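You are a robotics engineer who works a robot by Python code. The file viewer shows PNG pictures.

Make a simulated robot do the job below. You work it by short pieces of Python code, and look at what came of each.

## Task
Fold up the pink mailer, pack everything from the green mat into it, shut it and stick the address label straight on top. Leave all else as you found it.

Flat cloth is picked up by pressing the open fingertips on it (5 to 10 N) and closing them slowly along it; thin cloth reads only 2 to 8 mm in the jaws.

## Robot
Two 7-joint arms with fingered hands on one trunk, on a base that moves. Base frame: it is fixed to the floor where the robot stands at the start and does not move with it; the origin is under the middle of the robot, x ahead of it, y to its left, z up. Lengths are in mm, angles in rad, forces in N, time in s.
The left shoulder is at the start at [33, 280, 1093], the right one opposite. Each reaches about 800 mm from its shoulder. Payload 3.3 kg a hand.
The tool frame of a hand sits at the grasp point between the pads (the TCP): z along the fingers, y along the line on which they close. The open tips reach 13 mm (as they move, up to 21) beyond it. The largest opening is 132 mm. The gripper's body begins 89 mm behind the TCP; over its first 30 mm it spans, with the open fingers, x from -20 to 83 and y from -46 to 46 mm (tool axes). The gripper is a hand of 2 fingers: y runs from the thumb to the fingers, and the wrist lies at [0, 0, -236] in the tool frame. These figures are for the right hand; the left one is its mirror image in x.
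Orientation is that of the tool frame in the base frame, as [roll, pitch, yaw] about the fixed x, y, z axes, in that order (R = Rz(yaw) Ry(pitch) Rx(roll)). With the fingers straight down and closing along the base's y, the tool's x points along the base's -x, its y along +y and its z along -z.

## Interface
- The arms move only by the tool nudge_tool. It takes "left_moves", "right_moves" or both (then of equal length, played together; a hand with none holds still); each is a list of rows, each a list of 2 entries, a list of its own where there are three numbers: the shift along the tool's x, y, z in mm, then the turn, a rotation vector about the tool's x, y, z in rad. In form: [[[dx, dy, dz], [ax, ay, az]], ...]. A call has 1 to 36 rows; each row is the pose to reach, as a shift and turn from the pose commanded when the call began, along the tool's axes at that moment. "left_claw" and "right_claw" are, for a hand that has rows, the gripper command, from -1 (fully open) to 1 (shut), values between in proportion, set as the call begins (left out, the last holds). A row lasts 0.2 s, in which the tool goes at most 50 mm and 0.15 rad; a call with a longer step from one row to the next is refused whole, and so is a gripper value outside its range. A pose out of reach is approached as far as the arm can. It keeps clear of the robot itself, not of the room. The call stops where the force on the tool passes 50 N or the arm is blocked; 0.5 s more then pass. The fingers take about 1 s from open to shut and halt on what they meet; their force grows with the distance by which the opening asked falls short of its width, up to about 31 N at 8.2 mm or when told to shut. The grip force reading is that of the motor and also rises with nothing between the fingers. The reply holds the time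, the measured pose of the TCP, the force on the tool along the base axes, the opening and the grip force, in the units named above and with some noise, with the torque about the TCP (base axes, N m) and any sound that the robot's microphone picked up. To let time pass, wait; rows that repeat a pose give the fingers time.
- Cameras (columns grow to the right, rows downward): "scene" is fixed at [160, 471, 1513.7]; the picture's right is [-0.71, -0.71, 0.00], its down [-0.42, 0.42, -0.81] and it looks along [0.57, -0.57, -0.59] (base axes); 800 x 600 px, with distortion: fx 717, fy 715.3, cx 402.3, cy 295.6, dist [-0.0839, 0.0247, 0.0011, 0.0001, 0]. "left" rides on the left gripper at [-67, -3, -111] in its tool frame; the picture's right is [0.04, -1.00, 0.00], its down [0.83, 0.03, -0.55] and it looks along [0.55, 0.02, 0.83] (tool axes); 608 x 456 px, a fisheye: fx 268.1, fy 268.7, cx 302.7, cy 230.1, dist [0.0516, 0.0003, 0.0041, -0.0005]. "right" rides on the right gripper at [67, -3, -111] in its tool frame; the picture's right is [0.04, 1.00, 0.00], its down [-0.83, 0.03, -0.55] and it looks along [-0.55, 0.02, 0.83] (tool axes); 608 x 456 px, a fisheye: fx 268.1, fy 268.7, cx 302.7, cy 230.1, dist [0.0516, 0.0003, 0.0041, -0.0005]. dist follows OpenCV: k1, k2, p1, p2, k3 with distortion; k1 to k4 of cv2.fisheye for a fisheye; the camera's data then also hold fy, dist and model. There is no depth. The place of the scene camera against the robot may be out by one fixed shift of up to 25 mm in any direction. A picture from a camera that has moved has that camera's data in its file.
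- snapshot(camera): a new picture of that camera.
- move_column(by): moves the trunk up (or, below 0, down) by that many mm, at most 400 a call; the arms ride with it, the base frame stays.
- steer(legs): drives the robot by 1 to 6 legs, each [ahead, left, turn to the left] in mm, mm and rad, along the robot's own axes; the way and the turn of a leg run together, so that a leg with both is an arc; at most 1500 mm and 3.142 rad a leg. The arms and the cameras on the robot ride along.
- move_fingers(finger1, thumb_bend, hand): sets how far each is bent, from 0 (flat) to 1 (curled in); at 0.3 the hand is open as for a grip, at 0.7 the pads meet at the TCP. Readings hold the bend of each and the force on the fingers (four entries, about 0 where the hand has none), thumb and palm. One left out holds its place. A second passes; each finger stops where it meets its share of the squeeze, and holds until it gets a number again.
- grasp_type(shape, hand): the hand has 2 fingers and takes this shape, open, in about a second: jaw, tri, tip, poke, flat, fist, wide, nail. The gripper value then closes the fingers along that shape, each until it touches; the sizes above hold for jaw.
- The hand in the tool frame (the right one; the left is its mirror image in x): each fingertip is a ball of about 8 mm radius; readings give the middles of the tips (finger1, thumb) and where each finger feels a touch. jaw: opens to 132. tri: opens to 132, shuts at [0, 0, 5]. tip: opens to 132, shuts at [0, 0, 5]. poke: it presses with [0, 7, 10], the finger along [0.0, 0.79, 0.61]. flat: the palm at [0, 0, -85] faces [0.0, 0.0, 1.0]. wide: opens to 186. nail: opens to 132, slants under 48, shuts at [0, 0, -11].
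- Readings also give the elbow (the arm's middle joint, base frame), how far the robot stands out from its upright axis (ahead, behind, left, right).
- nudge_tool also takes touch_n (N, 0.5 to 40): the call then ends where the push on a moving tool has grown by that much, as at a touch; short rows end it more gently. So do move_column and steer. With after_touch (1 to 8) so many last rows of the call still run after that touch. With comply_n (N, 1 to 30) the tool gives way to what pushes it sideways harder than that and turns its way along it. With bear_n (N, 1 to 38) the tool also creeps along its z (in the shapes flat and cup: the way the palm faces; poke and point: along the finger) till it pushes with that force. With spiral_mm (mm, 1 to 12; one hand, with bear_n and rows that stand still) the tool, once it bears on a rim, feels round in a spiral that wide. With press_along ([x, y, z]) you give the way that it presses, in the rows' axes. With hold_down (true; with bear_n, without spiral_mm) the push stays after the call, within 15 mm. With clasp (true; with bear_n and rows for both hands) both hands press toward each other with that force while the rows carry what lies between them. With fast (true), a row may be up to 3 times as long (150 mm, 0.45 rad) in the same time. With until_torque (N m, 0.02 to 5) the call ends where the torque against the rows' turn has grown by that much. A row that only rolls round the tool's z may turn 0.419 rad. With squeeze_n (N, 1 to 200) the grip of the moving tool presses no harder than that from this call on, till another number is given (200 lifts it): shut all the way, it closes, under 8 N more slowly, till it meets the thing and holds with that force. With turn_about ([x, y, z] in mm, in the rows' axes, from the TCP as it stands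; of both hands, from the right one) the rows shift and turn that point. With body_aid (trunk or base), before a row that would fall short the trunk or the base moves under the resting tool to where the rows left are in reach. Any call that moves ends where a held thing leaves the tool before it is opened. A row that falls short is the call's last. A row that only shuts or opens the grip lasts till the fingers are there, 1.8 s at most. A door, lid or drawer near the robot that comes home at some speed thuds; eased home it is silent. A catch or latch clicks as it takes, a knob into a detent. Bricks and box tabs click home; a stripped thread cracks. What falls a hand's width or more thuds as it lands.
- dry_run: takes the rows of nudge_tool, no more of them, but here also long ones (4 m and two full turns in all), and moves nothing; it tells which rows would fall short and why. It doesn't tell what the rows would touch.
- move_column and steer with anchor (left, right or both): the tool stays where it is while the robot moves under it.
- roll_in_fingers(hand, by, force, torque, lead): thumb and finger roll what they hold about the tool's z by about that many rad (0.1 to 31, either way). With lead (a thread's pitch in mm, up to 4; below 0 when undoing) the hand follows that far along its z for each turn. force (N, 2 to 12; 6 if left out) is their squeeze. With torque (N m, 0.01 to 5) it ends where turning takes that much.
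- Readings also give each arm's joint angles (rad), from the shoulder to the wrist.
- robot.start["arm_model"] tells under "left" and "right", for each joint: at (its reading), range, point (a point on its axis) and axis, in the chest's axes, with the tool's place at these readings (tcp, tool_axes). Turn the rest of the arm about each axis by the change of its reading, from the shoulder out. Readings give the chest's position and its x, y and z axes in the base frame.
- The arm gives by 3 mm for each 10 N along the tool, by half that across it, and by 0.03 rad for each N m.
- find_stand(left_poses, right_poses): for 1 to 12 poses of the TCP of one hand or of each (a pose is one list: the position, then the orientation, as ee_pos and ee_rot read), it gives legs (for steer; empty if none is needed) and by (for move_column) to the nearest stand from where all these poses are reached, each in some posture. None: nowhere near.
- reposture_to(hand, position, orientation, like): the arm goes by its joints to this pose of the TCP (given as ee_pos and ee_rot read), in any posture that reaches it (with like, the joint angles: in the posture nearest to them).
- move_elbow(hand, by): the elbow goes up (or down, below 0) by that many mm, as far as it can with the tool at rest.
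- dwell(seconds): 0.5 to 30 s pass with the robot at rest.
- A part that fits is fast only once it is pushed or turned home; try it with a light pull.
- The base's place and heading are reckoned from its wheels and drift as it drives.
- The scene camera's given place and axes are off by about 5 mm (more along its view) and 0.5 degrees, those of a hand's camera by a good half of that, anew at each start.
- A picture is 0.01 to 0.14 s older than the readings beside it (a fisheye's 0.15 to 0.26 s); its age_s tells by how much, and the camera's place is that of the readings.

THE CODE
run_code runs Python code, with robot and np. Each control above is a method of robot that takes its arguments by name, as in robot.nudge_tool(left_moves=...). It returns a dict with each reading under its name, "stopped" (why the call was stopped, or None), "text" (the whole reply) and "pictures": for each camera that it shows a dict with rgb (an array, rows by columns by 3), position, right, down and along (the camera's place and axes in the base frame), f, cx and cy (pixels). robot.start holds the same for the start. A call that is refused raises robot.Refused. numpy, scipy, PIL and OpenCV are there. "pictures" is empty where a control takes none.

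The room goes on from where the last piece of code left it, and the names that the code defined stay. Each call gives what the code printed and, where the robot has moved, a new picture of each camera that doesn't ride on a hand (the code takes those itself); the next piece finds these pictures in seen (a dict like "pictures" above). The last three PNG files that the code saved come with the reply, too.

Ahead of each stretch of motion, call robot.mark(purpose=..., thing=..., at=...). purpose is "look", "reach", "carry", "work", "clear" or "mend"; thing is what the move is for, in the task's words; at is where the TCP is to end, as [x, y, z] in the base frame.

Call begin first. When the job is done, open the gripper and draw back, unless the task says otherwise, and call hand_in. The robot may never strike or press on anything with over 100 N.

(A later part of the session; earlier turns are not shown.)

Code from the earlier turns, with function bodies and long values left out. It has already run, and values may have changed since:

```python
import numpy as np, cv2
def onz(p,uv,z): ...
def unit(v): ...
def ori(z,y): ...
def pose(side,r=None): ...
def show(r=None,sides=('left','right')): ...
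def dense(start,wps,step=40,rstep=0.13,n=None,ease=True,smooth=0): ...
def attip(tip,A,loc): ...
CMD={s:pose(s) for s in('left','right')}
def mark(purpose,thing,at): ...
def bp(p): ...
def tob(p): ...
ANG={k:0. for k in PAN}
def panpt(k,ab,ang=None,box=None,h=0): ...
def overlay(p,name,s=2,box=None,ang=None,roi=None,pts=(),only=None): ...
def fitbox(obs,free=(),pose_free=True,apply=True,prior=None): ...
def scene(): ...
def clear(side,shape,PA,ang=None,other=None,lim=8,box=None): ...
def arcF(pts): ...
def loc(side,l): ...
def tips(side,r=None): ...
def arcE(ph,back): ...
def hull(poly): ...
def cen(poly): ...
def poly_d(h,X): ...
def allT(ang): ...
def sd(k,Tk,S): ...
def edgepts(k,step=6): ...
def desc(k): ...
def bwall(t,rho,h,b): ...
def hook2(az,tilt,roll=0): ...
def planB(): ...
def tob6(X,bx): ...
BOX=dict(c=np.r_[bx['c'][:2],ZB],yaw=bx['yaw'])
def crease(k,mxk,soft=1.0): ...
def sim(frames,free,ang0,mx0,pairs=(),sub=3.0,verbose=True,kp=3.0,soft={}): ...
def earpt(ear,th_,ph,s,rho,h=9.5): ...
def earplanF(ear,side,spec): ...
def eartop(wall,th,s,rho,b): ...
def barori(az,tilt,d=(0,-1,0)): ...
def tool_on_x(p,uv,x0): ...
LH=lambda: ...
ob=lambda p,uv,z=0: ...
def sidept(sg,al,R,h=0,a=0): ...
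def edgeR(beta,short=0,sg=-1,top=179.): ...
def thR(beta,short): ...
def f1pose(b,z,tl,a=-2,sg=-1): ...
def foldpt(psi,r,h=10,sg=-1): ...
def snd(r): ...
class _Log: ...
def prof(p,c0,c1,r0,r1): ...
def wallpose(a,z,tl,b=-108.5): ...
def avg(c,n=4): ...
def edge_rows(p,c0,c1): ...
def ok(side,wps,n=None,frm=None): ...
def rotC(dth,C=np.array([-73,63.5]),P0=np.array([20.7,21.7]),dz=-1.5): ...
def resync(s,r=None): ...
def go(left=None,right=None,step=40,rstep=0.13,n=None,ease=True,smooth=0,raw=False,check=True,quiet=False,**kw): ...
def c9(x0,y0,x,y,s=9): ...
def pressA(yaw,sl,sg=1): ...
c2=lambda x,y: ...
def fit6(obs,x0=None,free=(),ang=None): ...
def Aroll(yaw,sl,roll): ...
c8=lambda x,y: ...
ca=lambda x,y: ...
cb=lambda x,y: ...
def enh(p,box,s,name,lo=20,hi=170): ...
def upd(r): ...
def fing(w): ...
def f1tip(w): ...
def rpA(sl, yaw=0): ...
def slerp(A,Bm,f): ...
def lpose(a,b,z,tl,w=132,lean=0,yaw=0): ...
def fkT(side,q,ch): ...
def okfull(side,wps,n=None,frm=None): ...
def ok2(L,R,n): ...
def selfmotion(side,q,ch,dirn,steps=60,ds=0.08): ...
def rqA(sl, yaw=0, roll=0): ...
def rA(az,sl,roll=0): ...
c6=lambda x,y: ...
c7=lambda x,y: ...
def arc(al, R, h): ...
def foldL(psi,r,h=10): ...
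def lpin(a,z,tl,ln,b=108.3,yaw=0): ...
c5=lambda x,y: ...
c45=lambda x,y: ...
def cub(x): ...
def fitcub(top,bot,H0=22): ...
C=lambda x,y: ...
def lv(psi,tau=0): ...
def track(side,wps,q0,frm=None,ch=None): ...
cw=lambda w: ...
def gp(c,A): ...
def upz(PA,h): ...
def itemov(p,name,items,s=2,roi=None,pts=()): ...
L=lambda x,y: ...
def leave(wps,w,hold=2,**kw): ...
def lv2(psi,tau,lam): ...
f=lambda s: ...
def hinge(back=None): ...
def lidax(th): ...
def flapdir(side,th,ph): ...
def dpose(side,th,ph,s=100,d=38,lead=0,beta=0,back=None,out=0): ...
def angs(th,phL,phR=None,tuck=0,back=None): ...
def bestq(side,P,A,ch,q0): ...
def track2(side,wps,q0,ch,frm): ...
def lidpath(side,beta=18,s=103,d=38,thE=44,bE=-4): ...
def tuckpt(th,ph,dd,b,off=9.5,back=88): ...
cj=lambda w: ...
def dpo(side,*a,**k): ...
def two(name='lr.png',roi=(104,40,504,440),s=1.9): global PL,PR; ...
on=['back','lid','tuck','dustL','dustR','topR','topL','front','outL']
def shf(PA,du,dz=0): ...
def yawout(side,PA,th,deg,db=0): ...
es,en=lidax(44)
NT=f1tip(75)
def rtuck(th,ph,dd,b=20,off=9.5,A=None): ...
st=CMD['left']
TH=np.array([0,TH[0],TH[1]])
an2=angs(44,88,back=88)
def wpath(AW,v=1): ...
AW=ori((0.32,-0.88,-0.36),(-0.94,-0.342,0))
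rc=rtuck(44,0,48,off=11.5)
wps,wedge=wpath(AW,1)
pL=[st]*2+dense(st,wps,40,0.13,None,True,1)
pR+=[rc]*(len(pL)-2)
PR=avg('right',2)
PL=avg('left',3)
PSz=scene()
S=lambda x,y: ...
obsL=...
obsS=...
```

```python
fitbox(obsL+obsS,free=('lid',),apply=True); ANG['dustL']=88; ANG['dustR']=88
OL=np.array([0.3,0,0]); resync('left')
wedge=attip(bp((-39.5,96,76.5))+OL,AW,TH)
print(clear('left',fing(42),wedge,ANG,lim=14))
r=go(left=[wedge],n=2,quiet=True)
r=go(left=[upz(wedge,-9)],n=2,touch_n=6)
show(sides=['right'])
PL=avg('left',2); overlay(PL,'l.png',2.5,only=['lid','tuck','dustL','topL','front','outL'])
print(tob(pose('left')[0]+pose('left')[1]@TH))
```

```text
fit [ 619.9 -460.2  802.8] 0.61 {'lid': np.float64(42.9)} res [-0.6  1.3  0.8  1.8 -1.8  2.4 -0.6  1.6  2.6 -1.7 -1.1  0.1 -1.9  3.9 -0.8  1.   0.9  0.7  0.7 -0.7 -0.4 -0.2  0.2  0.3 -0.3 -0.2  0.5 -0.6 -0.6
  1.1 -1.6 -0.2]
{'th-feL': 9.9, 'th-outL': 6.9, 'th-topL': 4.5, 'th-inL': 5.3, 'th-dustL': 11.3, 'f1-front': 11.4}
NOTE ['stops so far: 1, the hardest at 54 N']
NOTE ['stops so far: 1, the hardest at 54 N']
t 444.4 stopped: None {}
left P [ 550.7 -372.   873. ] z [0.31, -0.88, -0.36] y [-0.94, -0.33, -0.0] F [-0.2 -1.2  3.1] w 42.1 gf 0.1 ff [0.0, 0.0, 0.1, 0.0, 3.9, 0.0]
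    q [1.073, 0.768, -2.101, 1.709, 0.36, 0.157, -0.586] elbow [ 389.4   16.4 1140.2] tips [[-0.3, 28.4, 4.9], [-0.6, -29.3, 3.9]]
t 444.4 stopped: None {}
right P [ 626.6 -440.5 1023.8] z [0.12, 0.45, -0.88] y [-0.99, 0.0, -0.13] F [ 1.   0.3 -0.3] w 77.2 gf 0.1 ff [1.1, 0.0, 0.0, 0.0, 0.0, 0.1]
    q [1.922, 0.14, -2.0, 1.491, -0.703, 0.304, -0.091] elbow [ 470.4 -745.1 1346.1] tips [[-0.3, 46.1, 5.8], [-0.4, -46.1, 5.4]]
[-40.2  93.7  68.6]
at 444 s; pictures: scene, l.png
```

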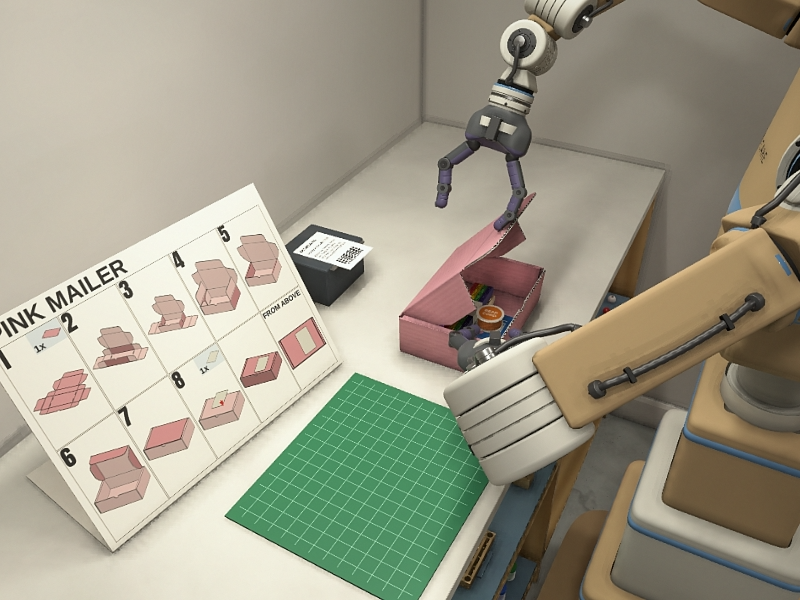

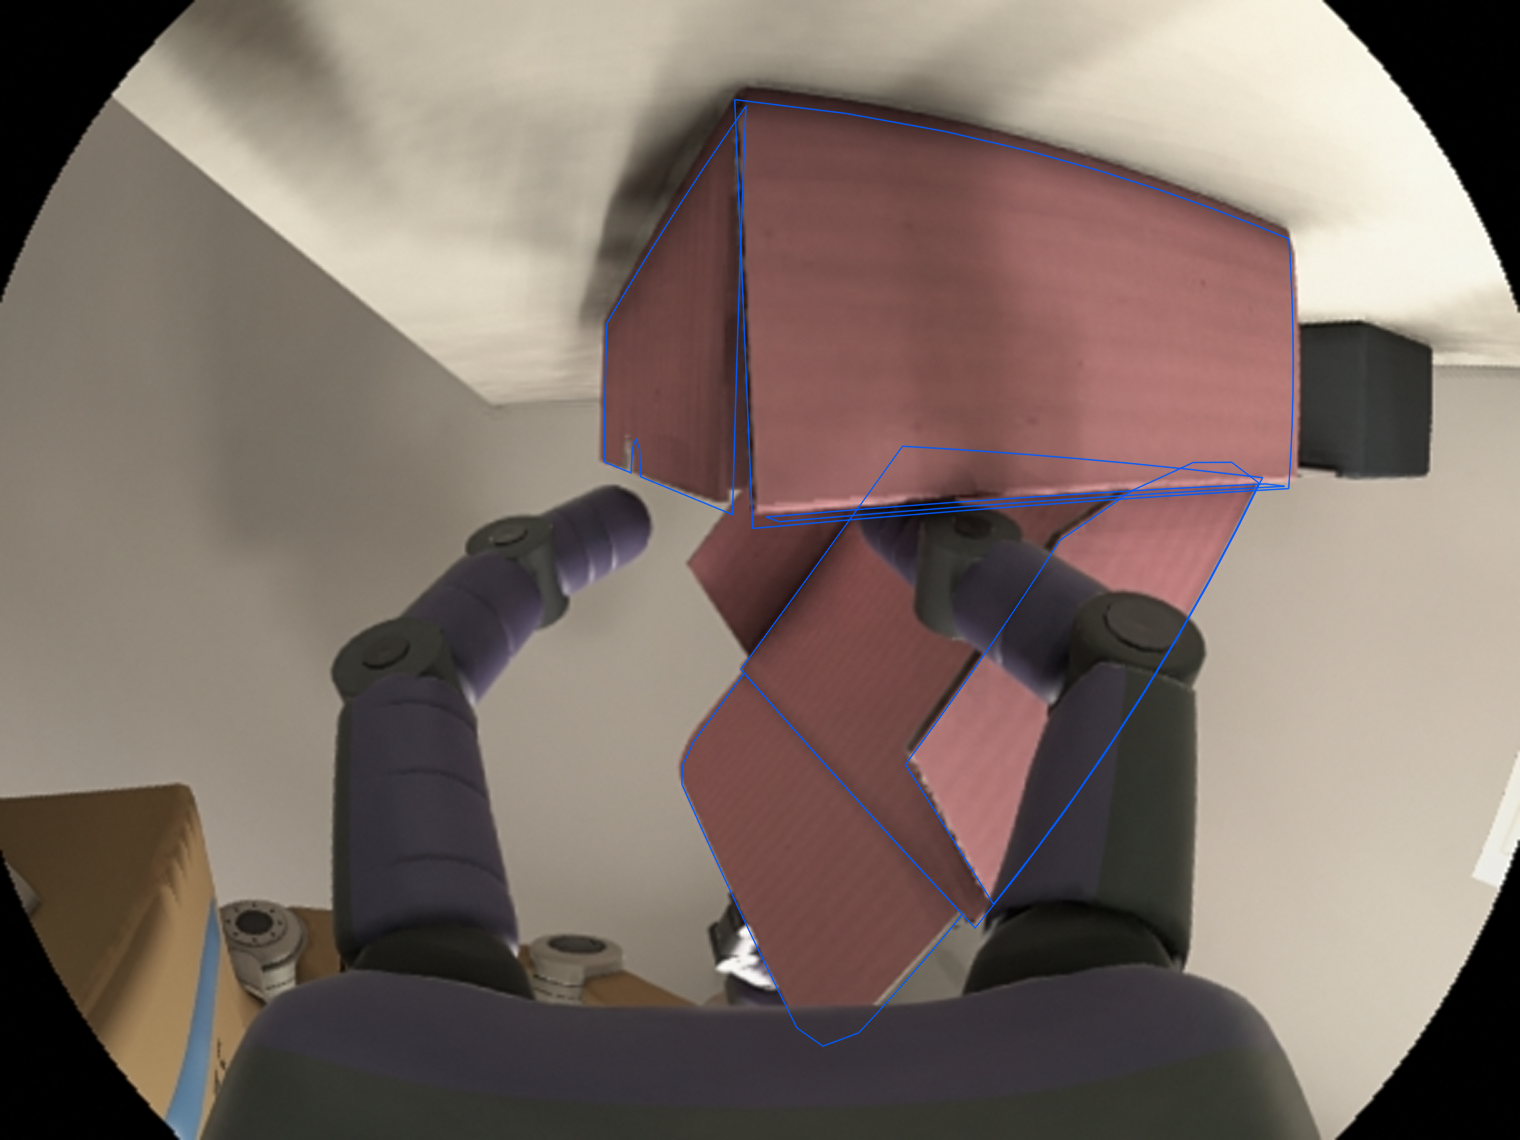

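```python
PR=avg('right',2)
for ab,k_,pxs in(((342,0),'tuck',[(1190,385),(1345,120),(1100,515)]),((281.5,0),'tuck',[(945,20),(893,260),(835,565)]),((138.5,0),'lid',[(603,10),(620,180),(641,328)])):
    X=np.ravel(panpt(k_,ab,ANG,BOX)); print(ab,np.round(X,1),[np.round(np.ravel(onz(PR,L(*p),X[2]+1)),1).tolist() for p in pxs])
OR=np.array([3.5,0,0.])
P,A=pose('right'); t=tob(P+A@NT-OR)-hinge(88); es,en=lidax(41); print('s',t@es-143,'off',-t@en,'b',t[1])
fold=[rtuck(47,0,47,b=22,off=11),rtuck(53.5,0,47,b=22,off=11),rtuck(53.5,20,45,b=22,off=11),rtuck(53.5,40,43,b=22,off=10.5),rtuck(53.5,60,40.5,b=22,off=9.5),rtuck(53.5,80,38,b=22,off=9),rtuck(53.5,100,35.5,b=22,off=8.7)]
print(okfull('right',fold))
for p,(th,ph) in zip(fold,((47,0),(53.5,0),(53.5,20),(53.5,40),(53.5,60),(53.5,80),(53.5,100))): print(np.round(p[0]),clear('right',fing(75),(p[0]-OR,p[1]),angs(th,88,tuck=ph,back=88),other=('left',fing(42),CMD['left']),lim=15),clear('left',fing(42),CMD['left'],angs(th,88,tuck=ph,back=88),lim=15).get('f1-tuck'))
```

```text
(342, 0) [ 561.9 -460.8 1020.3] [[566.3, -495.8, 1021.3], [567.6, -536.3, 1021.3], [565.5, -464.0, 1021.3]]
(281.5, 0) [ 601.4 -460.4  974.6] [[605.5, -522.6, 975.6], [606.0, -475.4, 975.6], [602.2, -358.5, 975.6]]
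(138.5, 0) [ 695.  -459.4  866.4] [[698.6, -491.8, 867.4], [698.6, -428.2, 867.4], [696.8, -355.5, 867.4]]
s 44.11566516154781 off 7.840524567024973 b 22.582544681773218
every row is in reach
[ 612. -441. 1015.] {'f1-tuck': 2.5} None
[ 597. -441.  999.] {'f1-tuck': 2.5} None
[ 588. -442.  986.] {'f1-tuck': 2.5} None
[ 585. -442.  970.] {'f1-tuck': 2.0} None
[ 588. -442.  955.] {'f1-tuck': 1.0} None
[ 595. -442.  943.] {'f1-tuck': 0.5} None
[ 605. -441.  934.] {'f1-tuck': 0.2} None
at 444 s; pictures: scene
```

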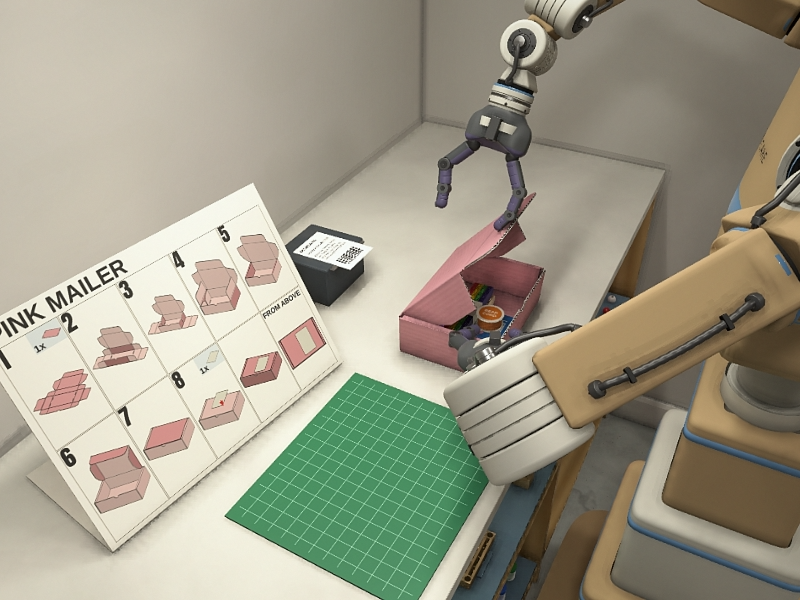

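```python
resync('right')
fold=[rtuck(47,0,45,b=22,off=9),rtuck(53.5,0,45,b=22,off=9.5),rtuck(53.5,18,44,b=22,off=9.5),rtuck(53.5,38,42,b=22,off=9.5)]
mark('work','tuck flap of the mailer lid',rtuck(53.5,100,34,b=22)[0])
pR=dense(CMD['right'],fold,40,0.13,8,True,0); lp=upz(CMD['left'],-1.5)
r=go(left=[lp]*8,right=pR,raw=True)
PR=avg('right',2); PL=avg('left',2); PSz=scene(); an3=angs(53.5,88,tuck=38,back=88)
overlay(PL,'l.png',2.5,only=['lid','tuck','dustL','topL','front','outL'],ang=an3)
overlay(PSz,'s.png',5,only=on,ang=an3,roi=(360,140,600,410))
```

```text
NOTE ['stops so far: 1, the hardest at 54 N']
t 446.4 stopped: None {}
left P [ 550.6 -372.1  871.6] z [0.32, -0.88, -0.36] y [-0.94, -0.34, -0.01] F [-0.9 -2.1  5.1] w 41.5 gf 0.0 ff [0.0, 0.0, 0.0, 0.0, 22.4, 0.1]
    q [1.07, 0.766, -2.101, 1.703, 0.363, 0.157, -0.59] elbow [ 391.8   11.8 1136.7] tips [[-0.3, 28.4, 4.9], [0.2, -28.0, 4.1]]
right P [ 584.7 -440.9  973.1] z [0.12, 0.45, -0.88] y [-0.99, 0.01, -0.13] F [ 2.2 -0.   6.1] w 74.8 gf 0.1 ff [6.3, 0.0, 0.0, 0.0, 0.0, 0.0]
    q [1.822, 0.182, -2.011, 1.676, -0.668, 0.094, -0.045] elbow [ 477.8 -758.2 1315.7] tips [[0.2, 43.3, 4.4], [-0.4, -46.1, 5.4]]
at 447 s; pictures: scene, l.png, s.png
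```

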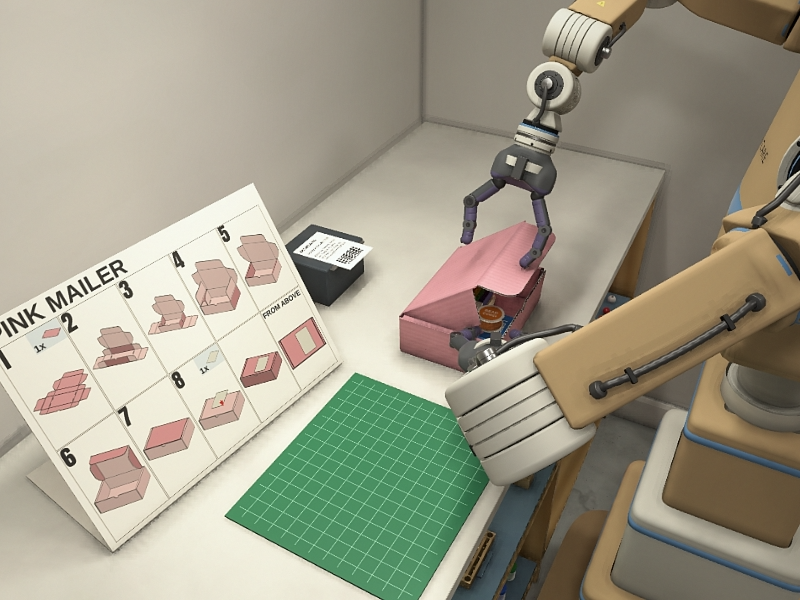

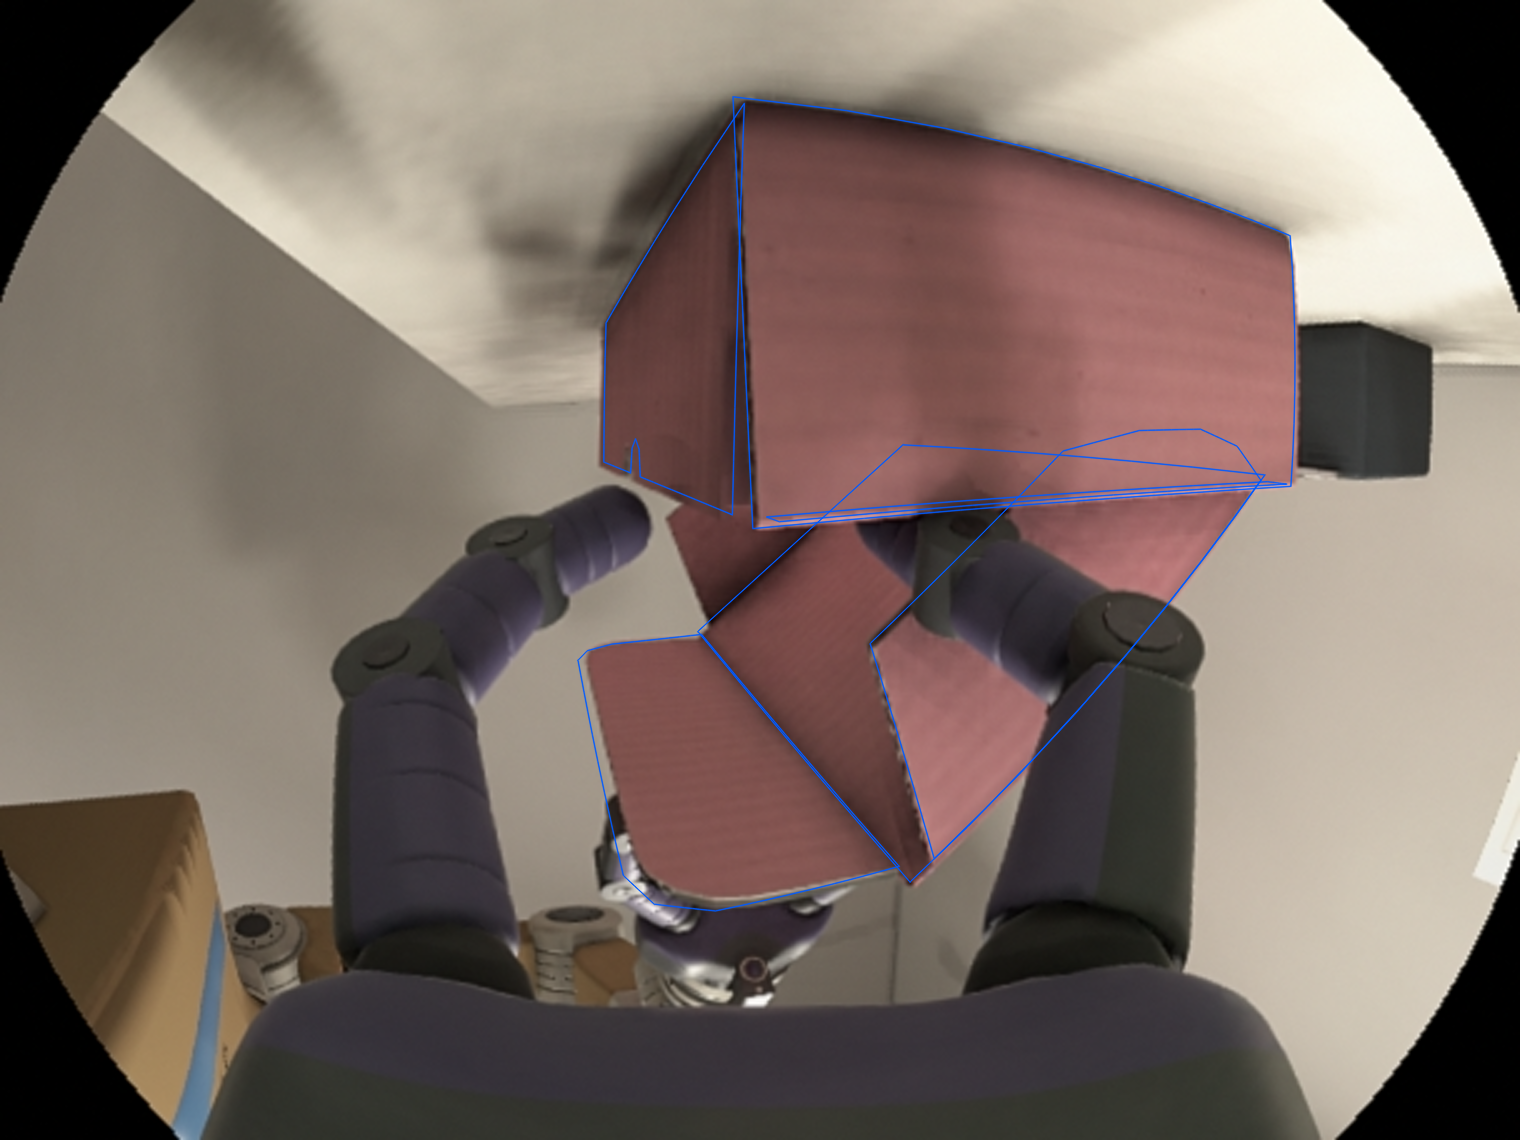

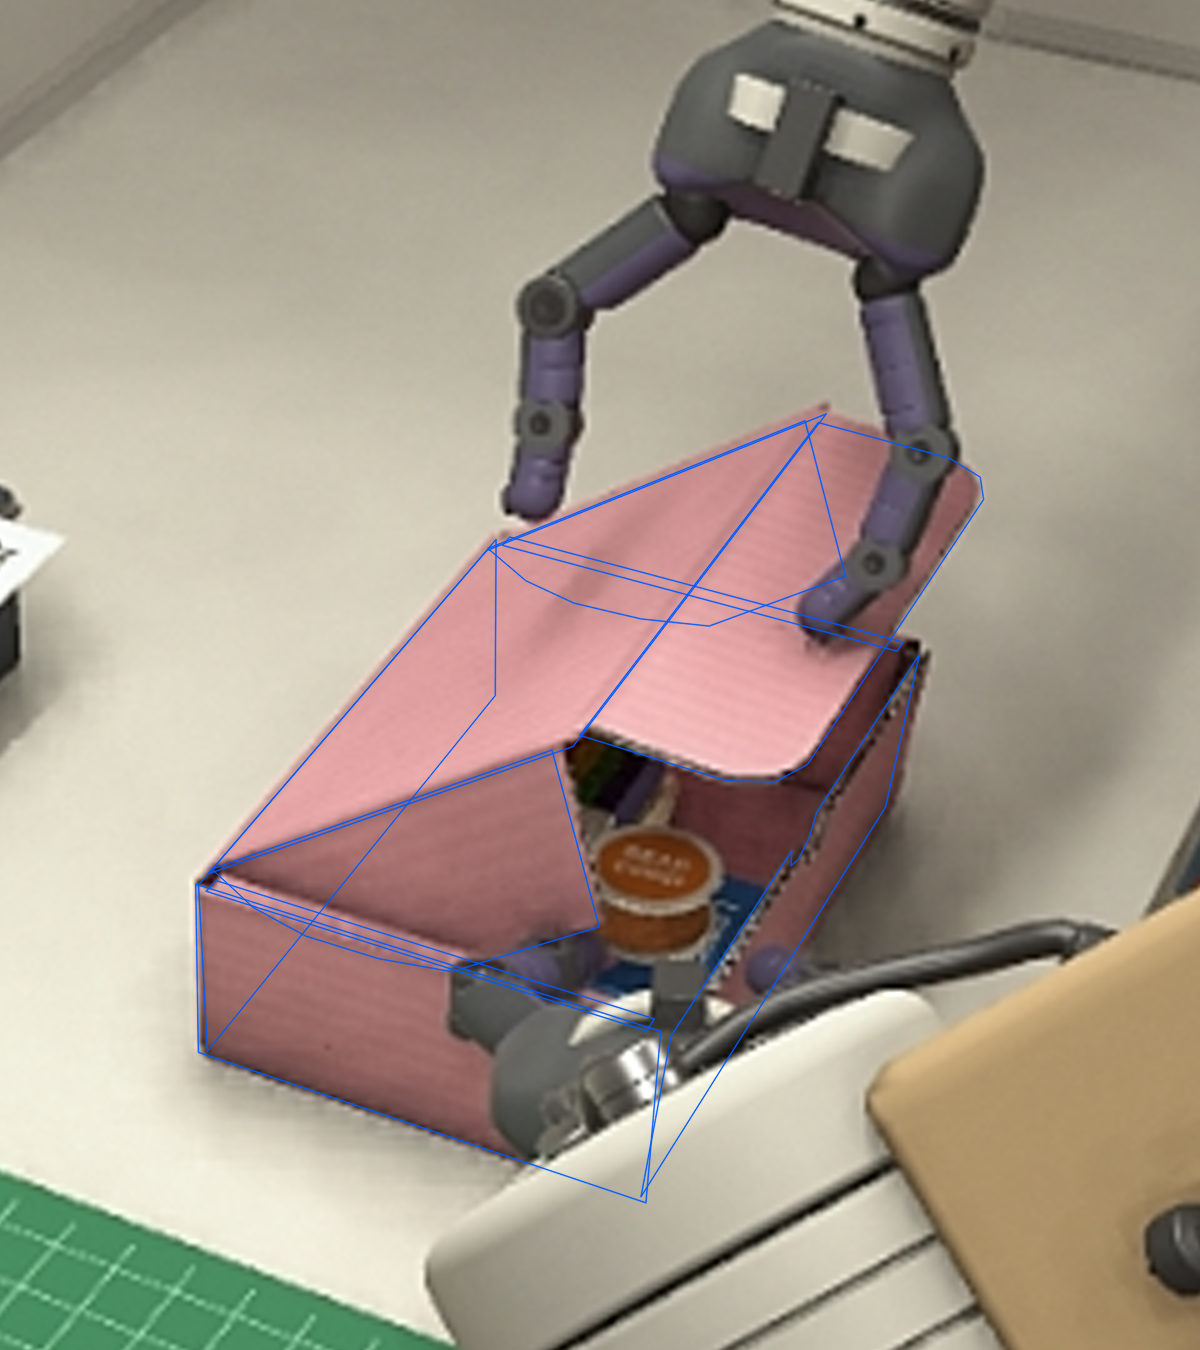

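```python
fold=[rtuck(53.5,58,39.5,b=22,off=9),rtuck(53.5,80,36.5,b=22,off=8.5),rtuck(53.5,101,34,b=22,off=8)]
r=go(right=dense(CMD['right'],fold,40,0.13,6,True,0),raw=True)
show(sides=['left'])
PR=avg('right',2); PL=avg('left',2); PSz=scene(); an3=angs(53.5,88,tuck=101,back=88)
overlay(PL,'l.png',2.5,only=['lid','tuck','dustL','topL','front','outL'],ang=an3)
overlay(PSz,'s.png',5,only=on,ang=an3,roi=(360,140,600,410))
```

```text
NOTE ['stops so far: 1, the hardest at 54 N']
t 448.3 stopped: None {}
right P [ 603.  -440.7  935.8] z [0.11, 0.45, -0.89] y [-0.99, 0.01, -0.12] F [-3.   0.5  2.4] w 81.1 gf 0.1 ff [4.8, 0.0, 0.0, 0.0, 0.0, 0.0]
    q [1.728, 0.138, -2.056, 1.527, -0.625, 0.115, -0.143] elbow [ 482.1 -745.3 1290.6] tips [[0.6, 49.9, 4.6], [-0.4, -46.1, 5.4]]
t 448.3 stopped: None {}
left P [ 551.4 -371.7  872.3] z [0.32, -0.88, -0.35] y [-0.94, -0.33, -0.01] F [ 0.8 -1.2  5.4] w 41.2 gf 0.1 ff [0.0, 0.0, 0.0, 0.1, 7.6, 0.0]
    q [1.07, 0.766, -2.101, 1.703, 0.363, 0.157, -0.59] elbow [ 391.8   11.8 1136.7] tips [[-0.3, 28.4, 4.9], [0.1, -28.9, 4.3]]
at 449 s; pictures: scene, l.png, s.png
```

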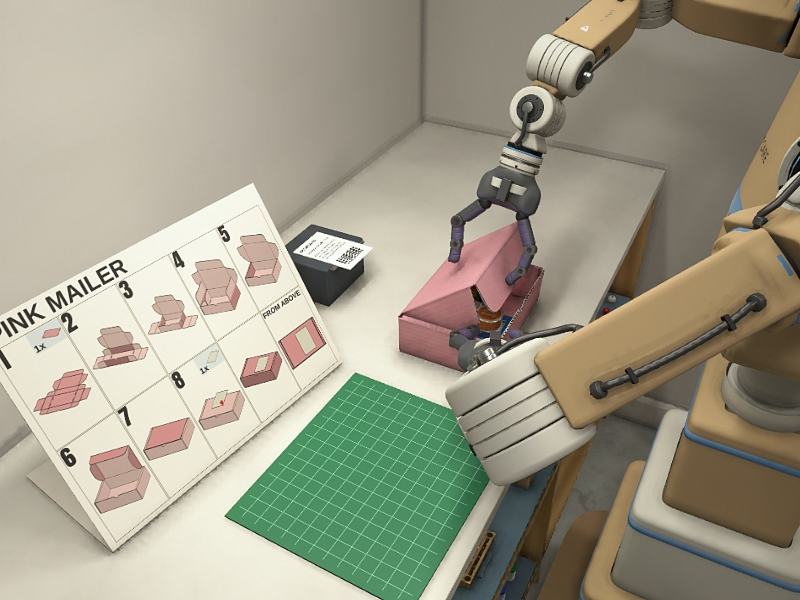

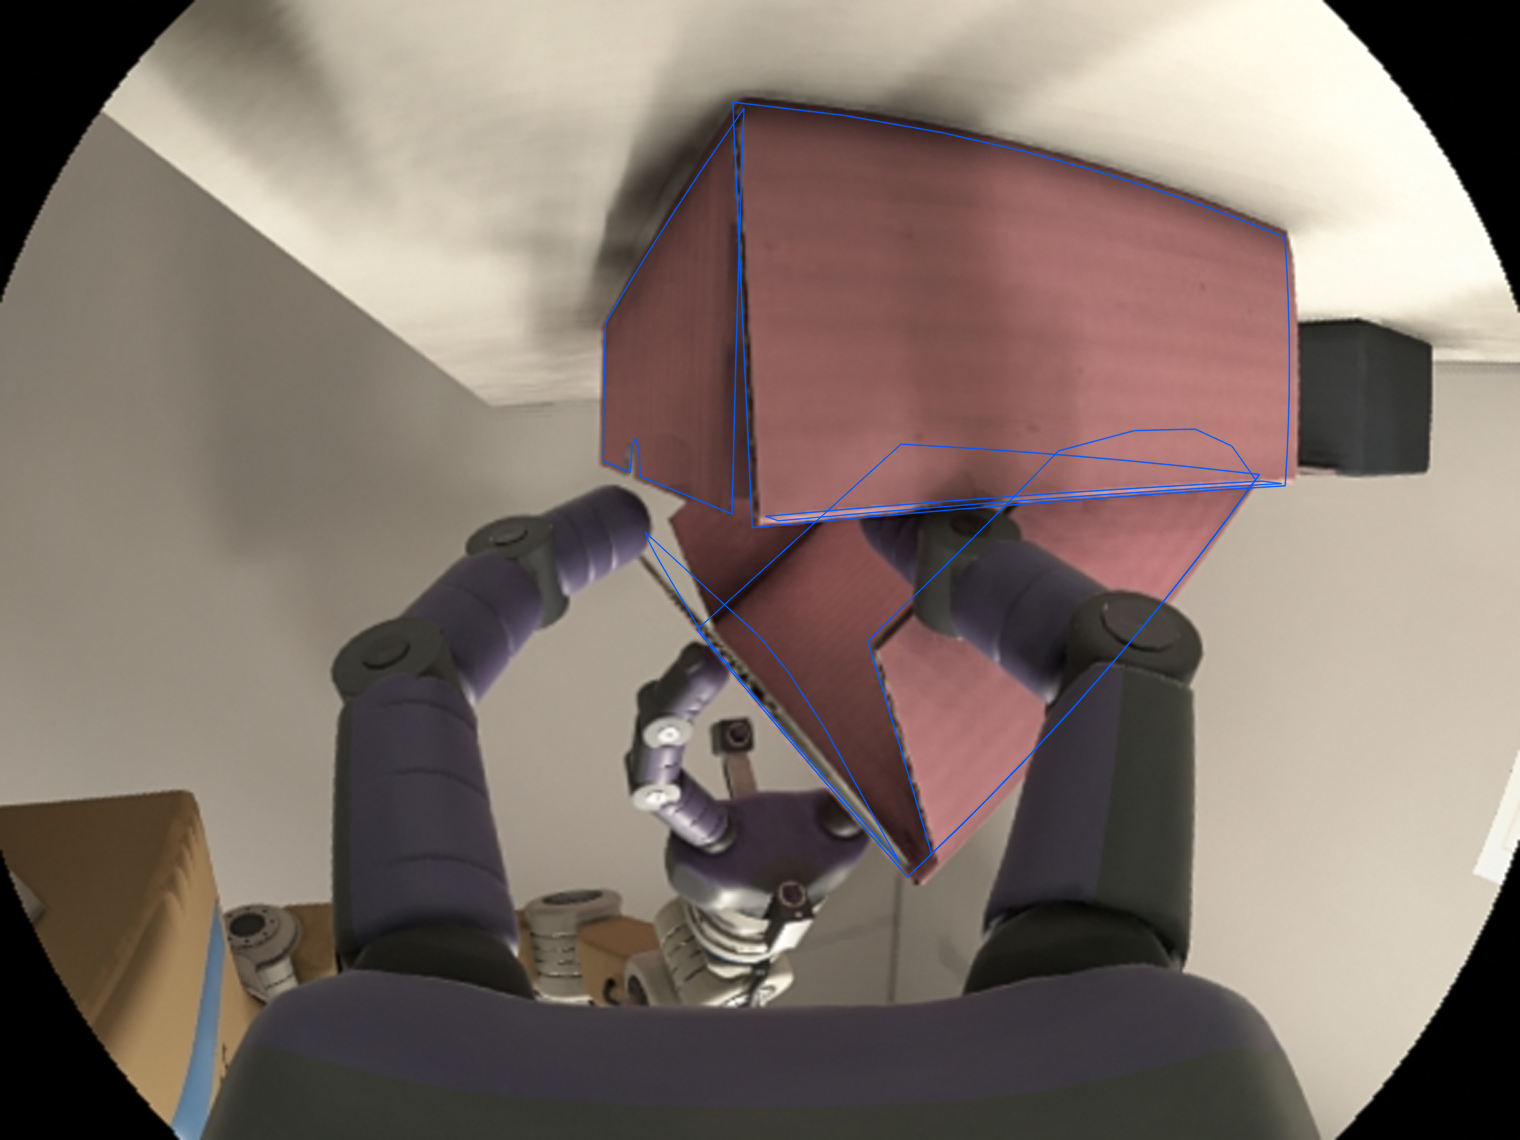

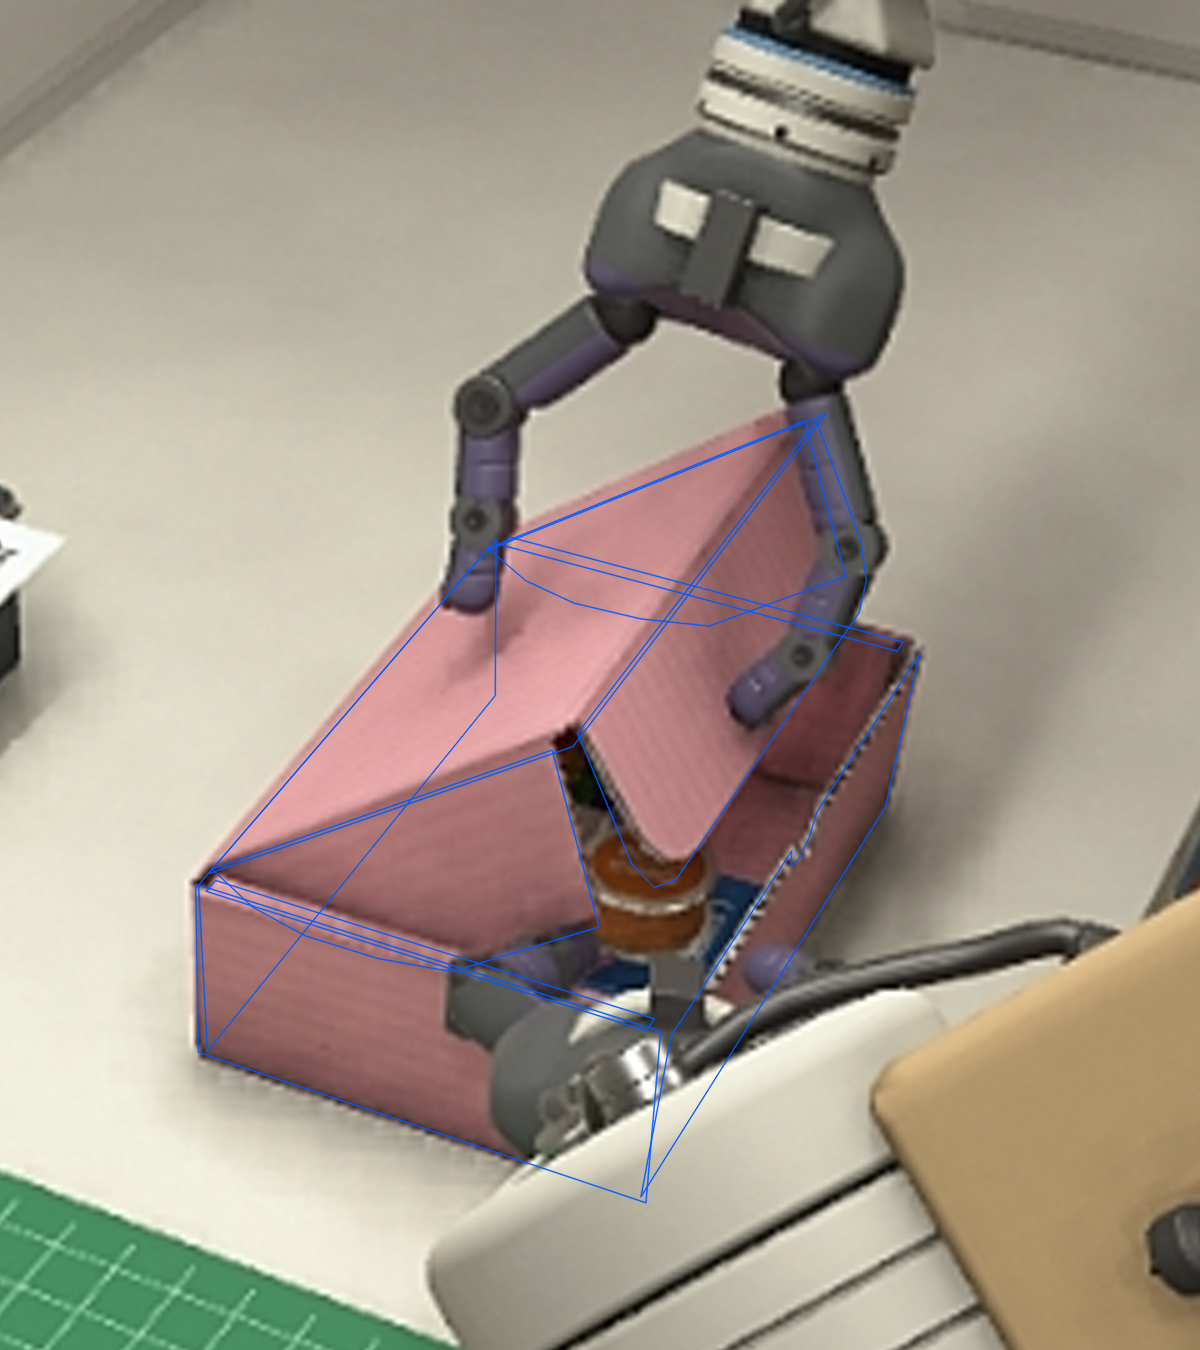

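```python
ANG.update(angs(53,88,tuck=92,back=88))
obs=[(PSz,'lid',(281.5,102),S(573,731)),(PSz,'outL',(75,111.5),S(198,1052)),(PSz,'outL',(75,178),S(192,882)),(PSz,'front',(-138,-109),S(922,655)),(PSz,'tuck',(337,90),S(655,853)),(PSz,'tuck',(342,78),S(690,857)),(PSz,'dustL',(256,157),S(592,925)),
     (PL,'lid',(281.5,102),L(918,884)),(PL,'outL',(-75,111.5),L(737,100)),(PL,'outL',(75,111.5),L(1288,232)),(PL,'dustL',(256,157),L(875,652)),(PL,'front',(-138,-109),L(601,462))]
fitbox(obs,free=('back','lid','tuck'),apply=False)
fitbox(obs,free=('lid','tuck'),apply=True)
th=ANG['lid']-2
P,A=pose('right'); NB=np.array([0.3,49.9,4.6]); FB=np.array([-0.4,-46.1,5.4]); es,en=lidax(th)
t=tob(P+A@NB-OR)-hinge(88)-143*es; rr=np.hypot(t@es,t@en); print('near r',rr,'dd',np.sqrt(rr**2-8.5**2),'phi',np.degrees(np.arctan2(t@en,t@es)+np.arcsin(8.5/rr)))
t=tob(P+A@FB-OR)-hinge(88); print('far s',t@es,'off',-t@en)
overlay(PR,'r.png',2.5,only=['lid','tuck','dustR','topR','front','outR'])
```

```text
fit [ 620.2 -460.1  802.8] 0.51 {'back': np.float64(87.6), 'lid': np.float64(54.5), 'tuck': np.float64(95.6)} res [-2.1  0.7 -0.3 -0.2  0.4  0.2 -0.7 -0.2  1.8  4.1 -0.5  1.6  0.3 -1.8  0.2 -0.5 -0.4  0.6 -1.2  2.1  0.2  1.4  0.9 -0.5]
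fit [ 620.4 -460.2  802.8] 0.47 {'lid': np.float64(54.0), 'tuck': np.float64(95.9)} res [-2.   0.7 -0.4 -0.2  0.3  0.1 -0.8 -0.2  1.8  4.1 -0.5  1.6  0.5 -1.8 -0.1 -0.3  0.1  0.6 -1.2  2.2 -0.2  1.7  1.  -0.5]
near r 43.93831610175753 dd 43.10830107830701 phi 91.0393527076749
far s 82.58072260706771 off 24.379835159438393
at 449 s; pictures: r.png
```

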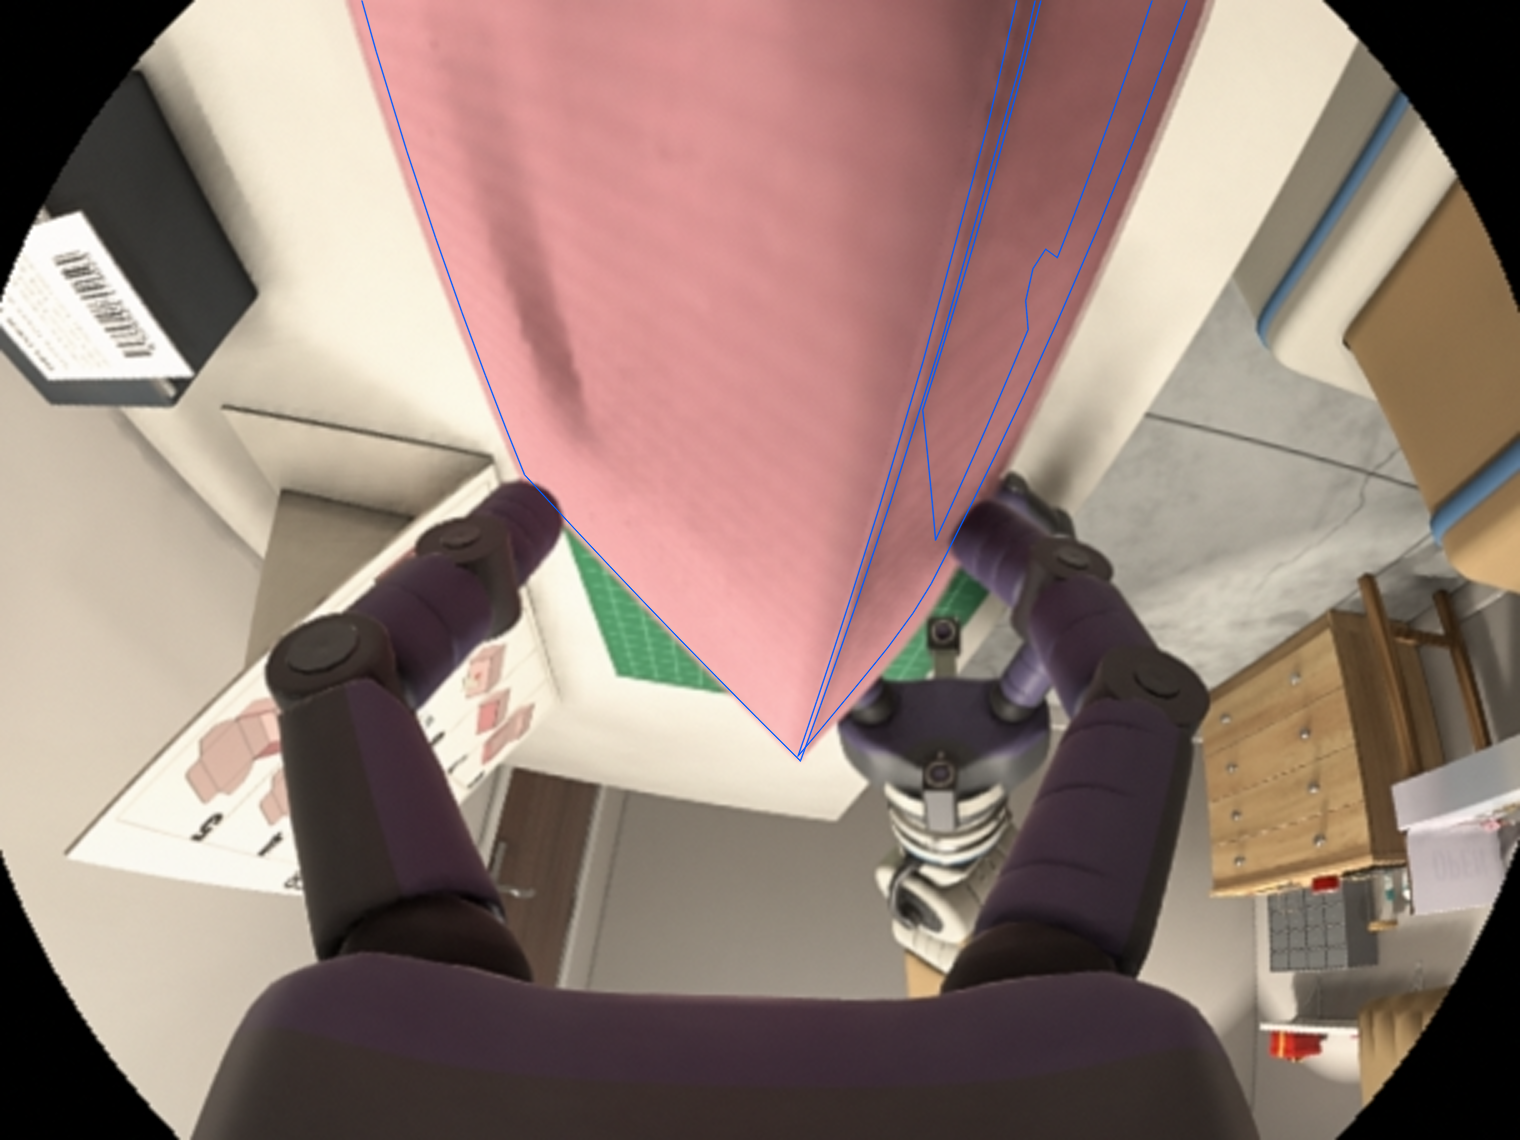

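```python
OR=np.array([2.8,0,0.])
def corner(th,ph,dd,offf=9.5,offn=8.0,b=22,D=96.0,back=88):
    n,_=tuckpt(th,ph,dd,b,offn,back); es,en=lidax(th); H=hinge(back)+[0,b,0]; nb=tob(n)-H
    s=nb@es-np.sqrt(D**2-(nb@en+offf)**2); f=bp(H+s*es-offf*en)
    y=unit(n-f); z0=np.array([0,0,-1.]); z0=unit(z0-y*(z0@y)); lat=np.cross(y,z0); lat*=np.sign(lat[1])
    A=ori(z0*np.cos(np.radians(27))+lat*np.sin(np.radians(27)),y)
    return attip(n+OR,A,NB),s
for a_ in((52.3,100,41),(57,100,40),(62,100,38.5),(66,100,37),(70.5,100,35)):
    p,s_=corner(*a_); print(a_,np.round(p[0]),np.round(p[1][:,2],2),round(s_),clear('right',fing(80),(p[0]-OR,p[1]),angs(a_[0],88,tuck=a_[1],back=88),lim=14))
resync('right')
pA=corner(52.3,100,41,offf=10.5)[0]
st=CMD['left']; lo=[(st[0]-st[1][:,2]*14+[0,0,2.5],st[1]),(st[0]-st[1][:,2]*48+[0,0,4],st[1])]
print(okfull('right',[pA,corner(62,100,38.5)[0],corner(70.5,100,35)[0]]),okfull('left',lo))
r=go(right=[pA],n=2)
mark('clear','lid of the mailer',lo[-1][0])
r=go(left=lo,n=3)
show(sides=['right'])
PR=avg('right',2); PL=avg('left',2); PSz=scene(); an3=angs(52.3,88,tuck=100,back=88)
overlay(PL,'l.png',2.5,only=['lid','tuck','dustL','topL','front','outL'],ang=an3)
overlay(PSz,'s.png',5,only=on,ang=an3,roi=(360,140,600,410))
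```

```text
(52.3, 100, 41) [ 610. -440.  921.] [-0.1  0.5 -0.9] 63 {'th-lid': 1.9, 'f1-tuck': -2.3}
(57, 100, 40) [ 606. -440.  914.] [-0.   0.5 -0.9] 62 {'th-lid': 1.8, 'f1-lid': 13.6, 'f1-tuck': -2.3}
(62, 100, 38.5) [ 603. -440.  906.] [ 0.   0.5 -0.9] 62 {'th-lid': 1.8, 'f1-lid': 12.5, 'f1-tuck': -2.3}
(66, 100, 37) [ 601. -440.  900.] [ 0.1  0.5 -0.9] 61 {'th-lid': 1.8, 'f1-lid': 11.3, 'f1-tuck': -2.3}
(70.5, 100, 35) [ 599. -440.  893.] [ 0.1  0.5 -0.9] 60 {'th-lid': 1.7, 'f1-front': 9.1, 'f1-lid': 9.8, 'f1-tuck': -2.3}
every row is in reach every row is in reach
NOTE ['stops so far: 1, the hardest at 54 N']
t 449.7 stopped: None {}
right P [ 610.2 -439.4  922. ] z [-0.08, 0.45, -0.89] y [-1.0, -0.01, 0.09] F [-3.6 -1.4  3.2] w 75.2 gf 0.0 ff [4.3, 0.0, 0.0, 0.1, 0.4, 0.0]
    q [1.663, 0.037, -2.08, 1.182, -0.668, 0.487, -0.211] elbow [ 484.2 -714.  1267.9] tips [[0.7, 43.7, 5.2], [-0.4, -46.1, 5.4]]
NOTE ['stops so far: 1, the hardest at 54 N']
t 450.8 stopped: None {}
left P [ 536.4 -327.9  891.9] z [0.32, -0.88, -0.36] y [-0.94, -0.34, -0.0] F [0.1 0.7 0.7] w 41.4 gf 0.2 ff [0.1, 0.0, 0.1, 0.1, 0.0, 0.0]
    q [1.134, 0.922, -2.157, 1.817, 0.351, 0.209, -0.614] elbow [ 367.4   49.9 1161.3] tips [[-0.3, 28.4, 4.9], [0.1, -28.9, 4.3]]
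t 450.8 stopped: None {}
right P [ 609.9 -438.9  921.8] z [-0.07, 0.45, -0.89] y [-1.0, -0.0, 0.08] F [-1.7  0.3  1.5] w 74.9 gf 0.0 ff [3.3, 0.0, 0.0, 0.0, 0.9, 0.1]
    q [1.66, 0.038, -2.08, 1.185, -0.665, 0.476, -0.209] elbow [ 482.2 -717.2 1271. ] tips [[0.1, 44.3, 4.7], [0.1, -46.5, 5.5]]
at 451 s; pictures: scene, l.png, s.png
```

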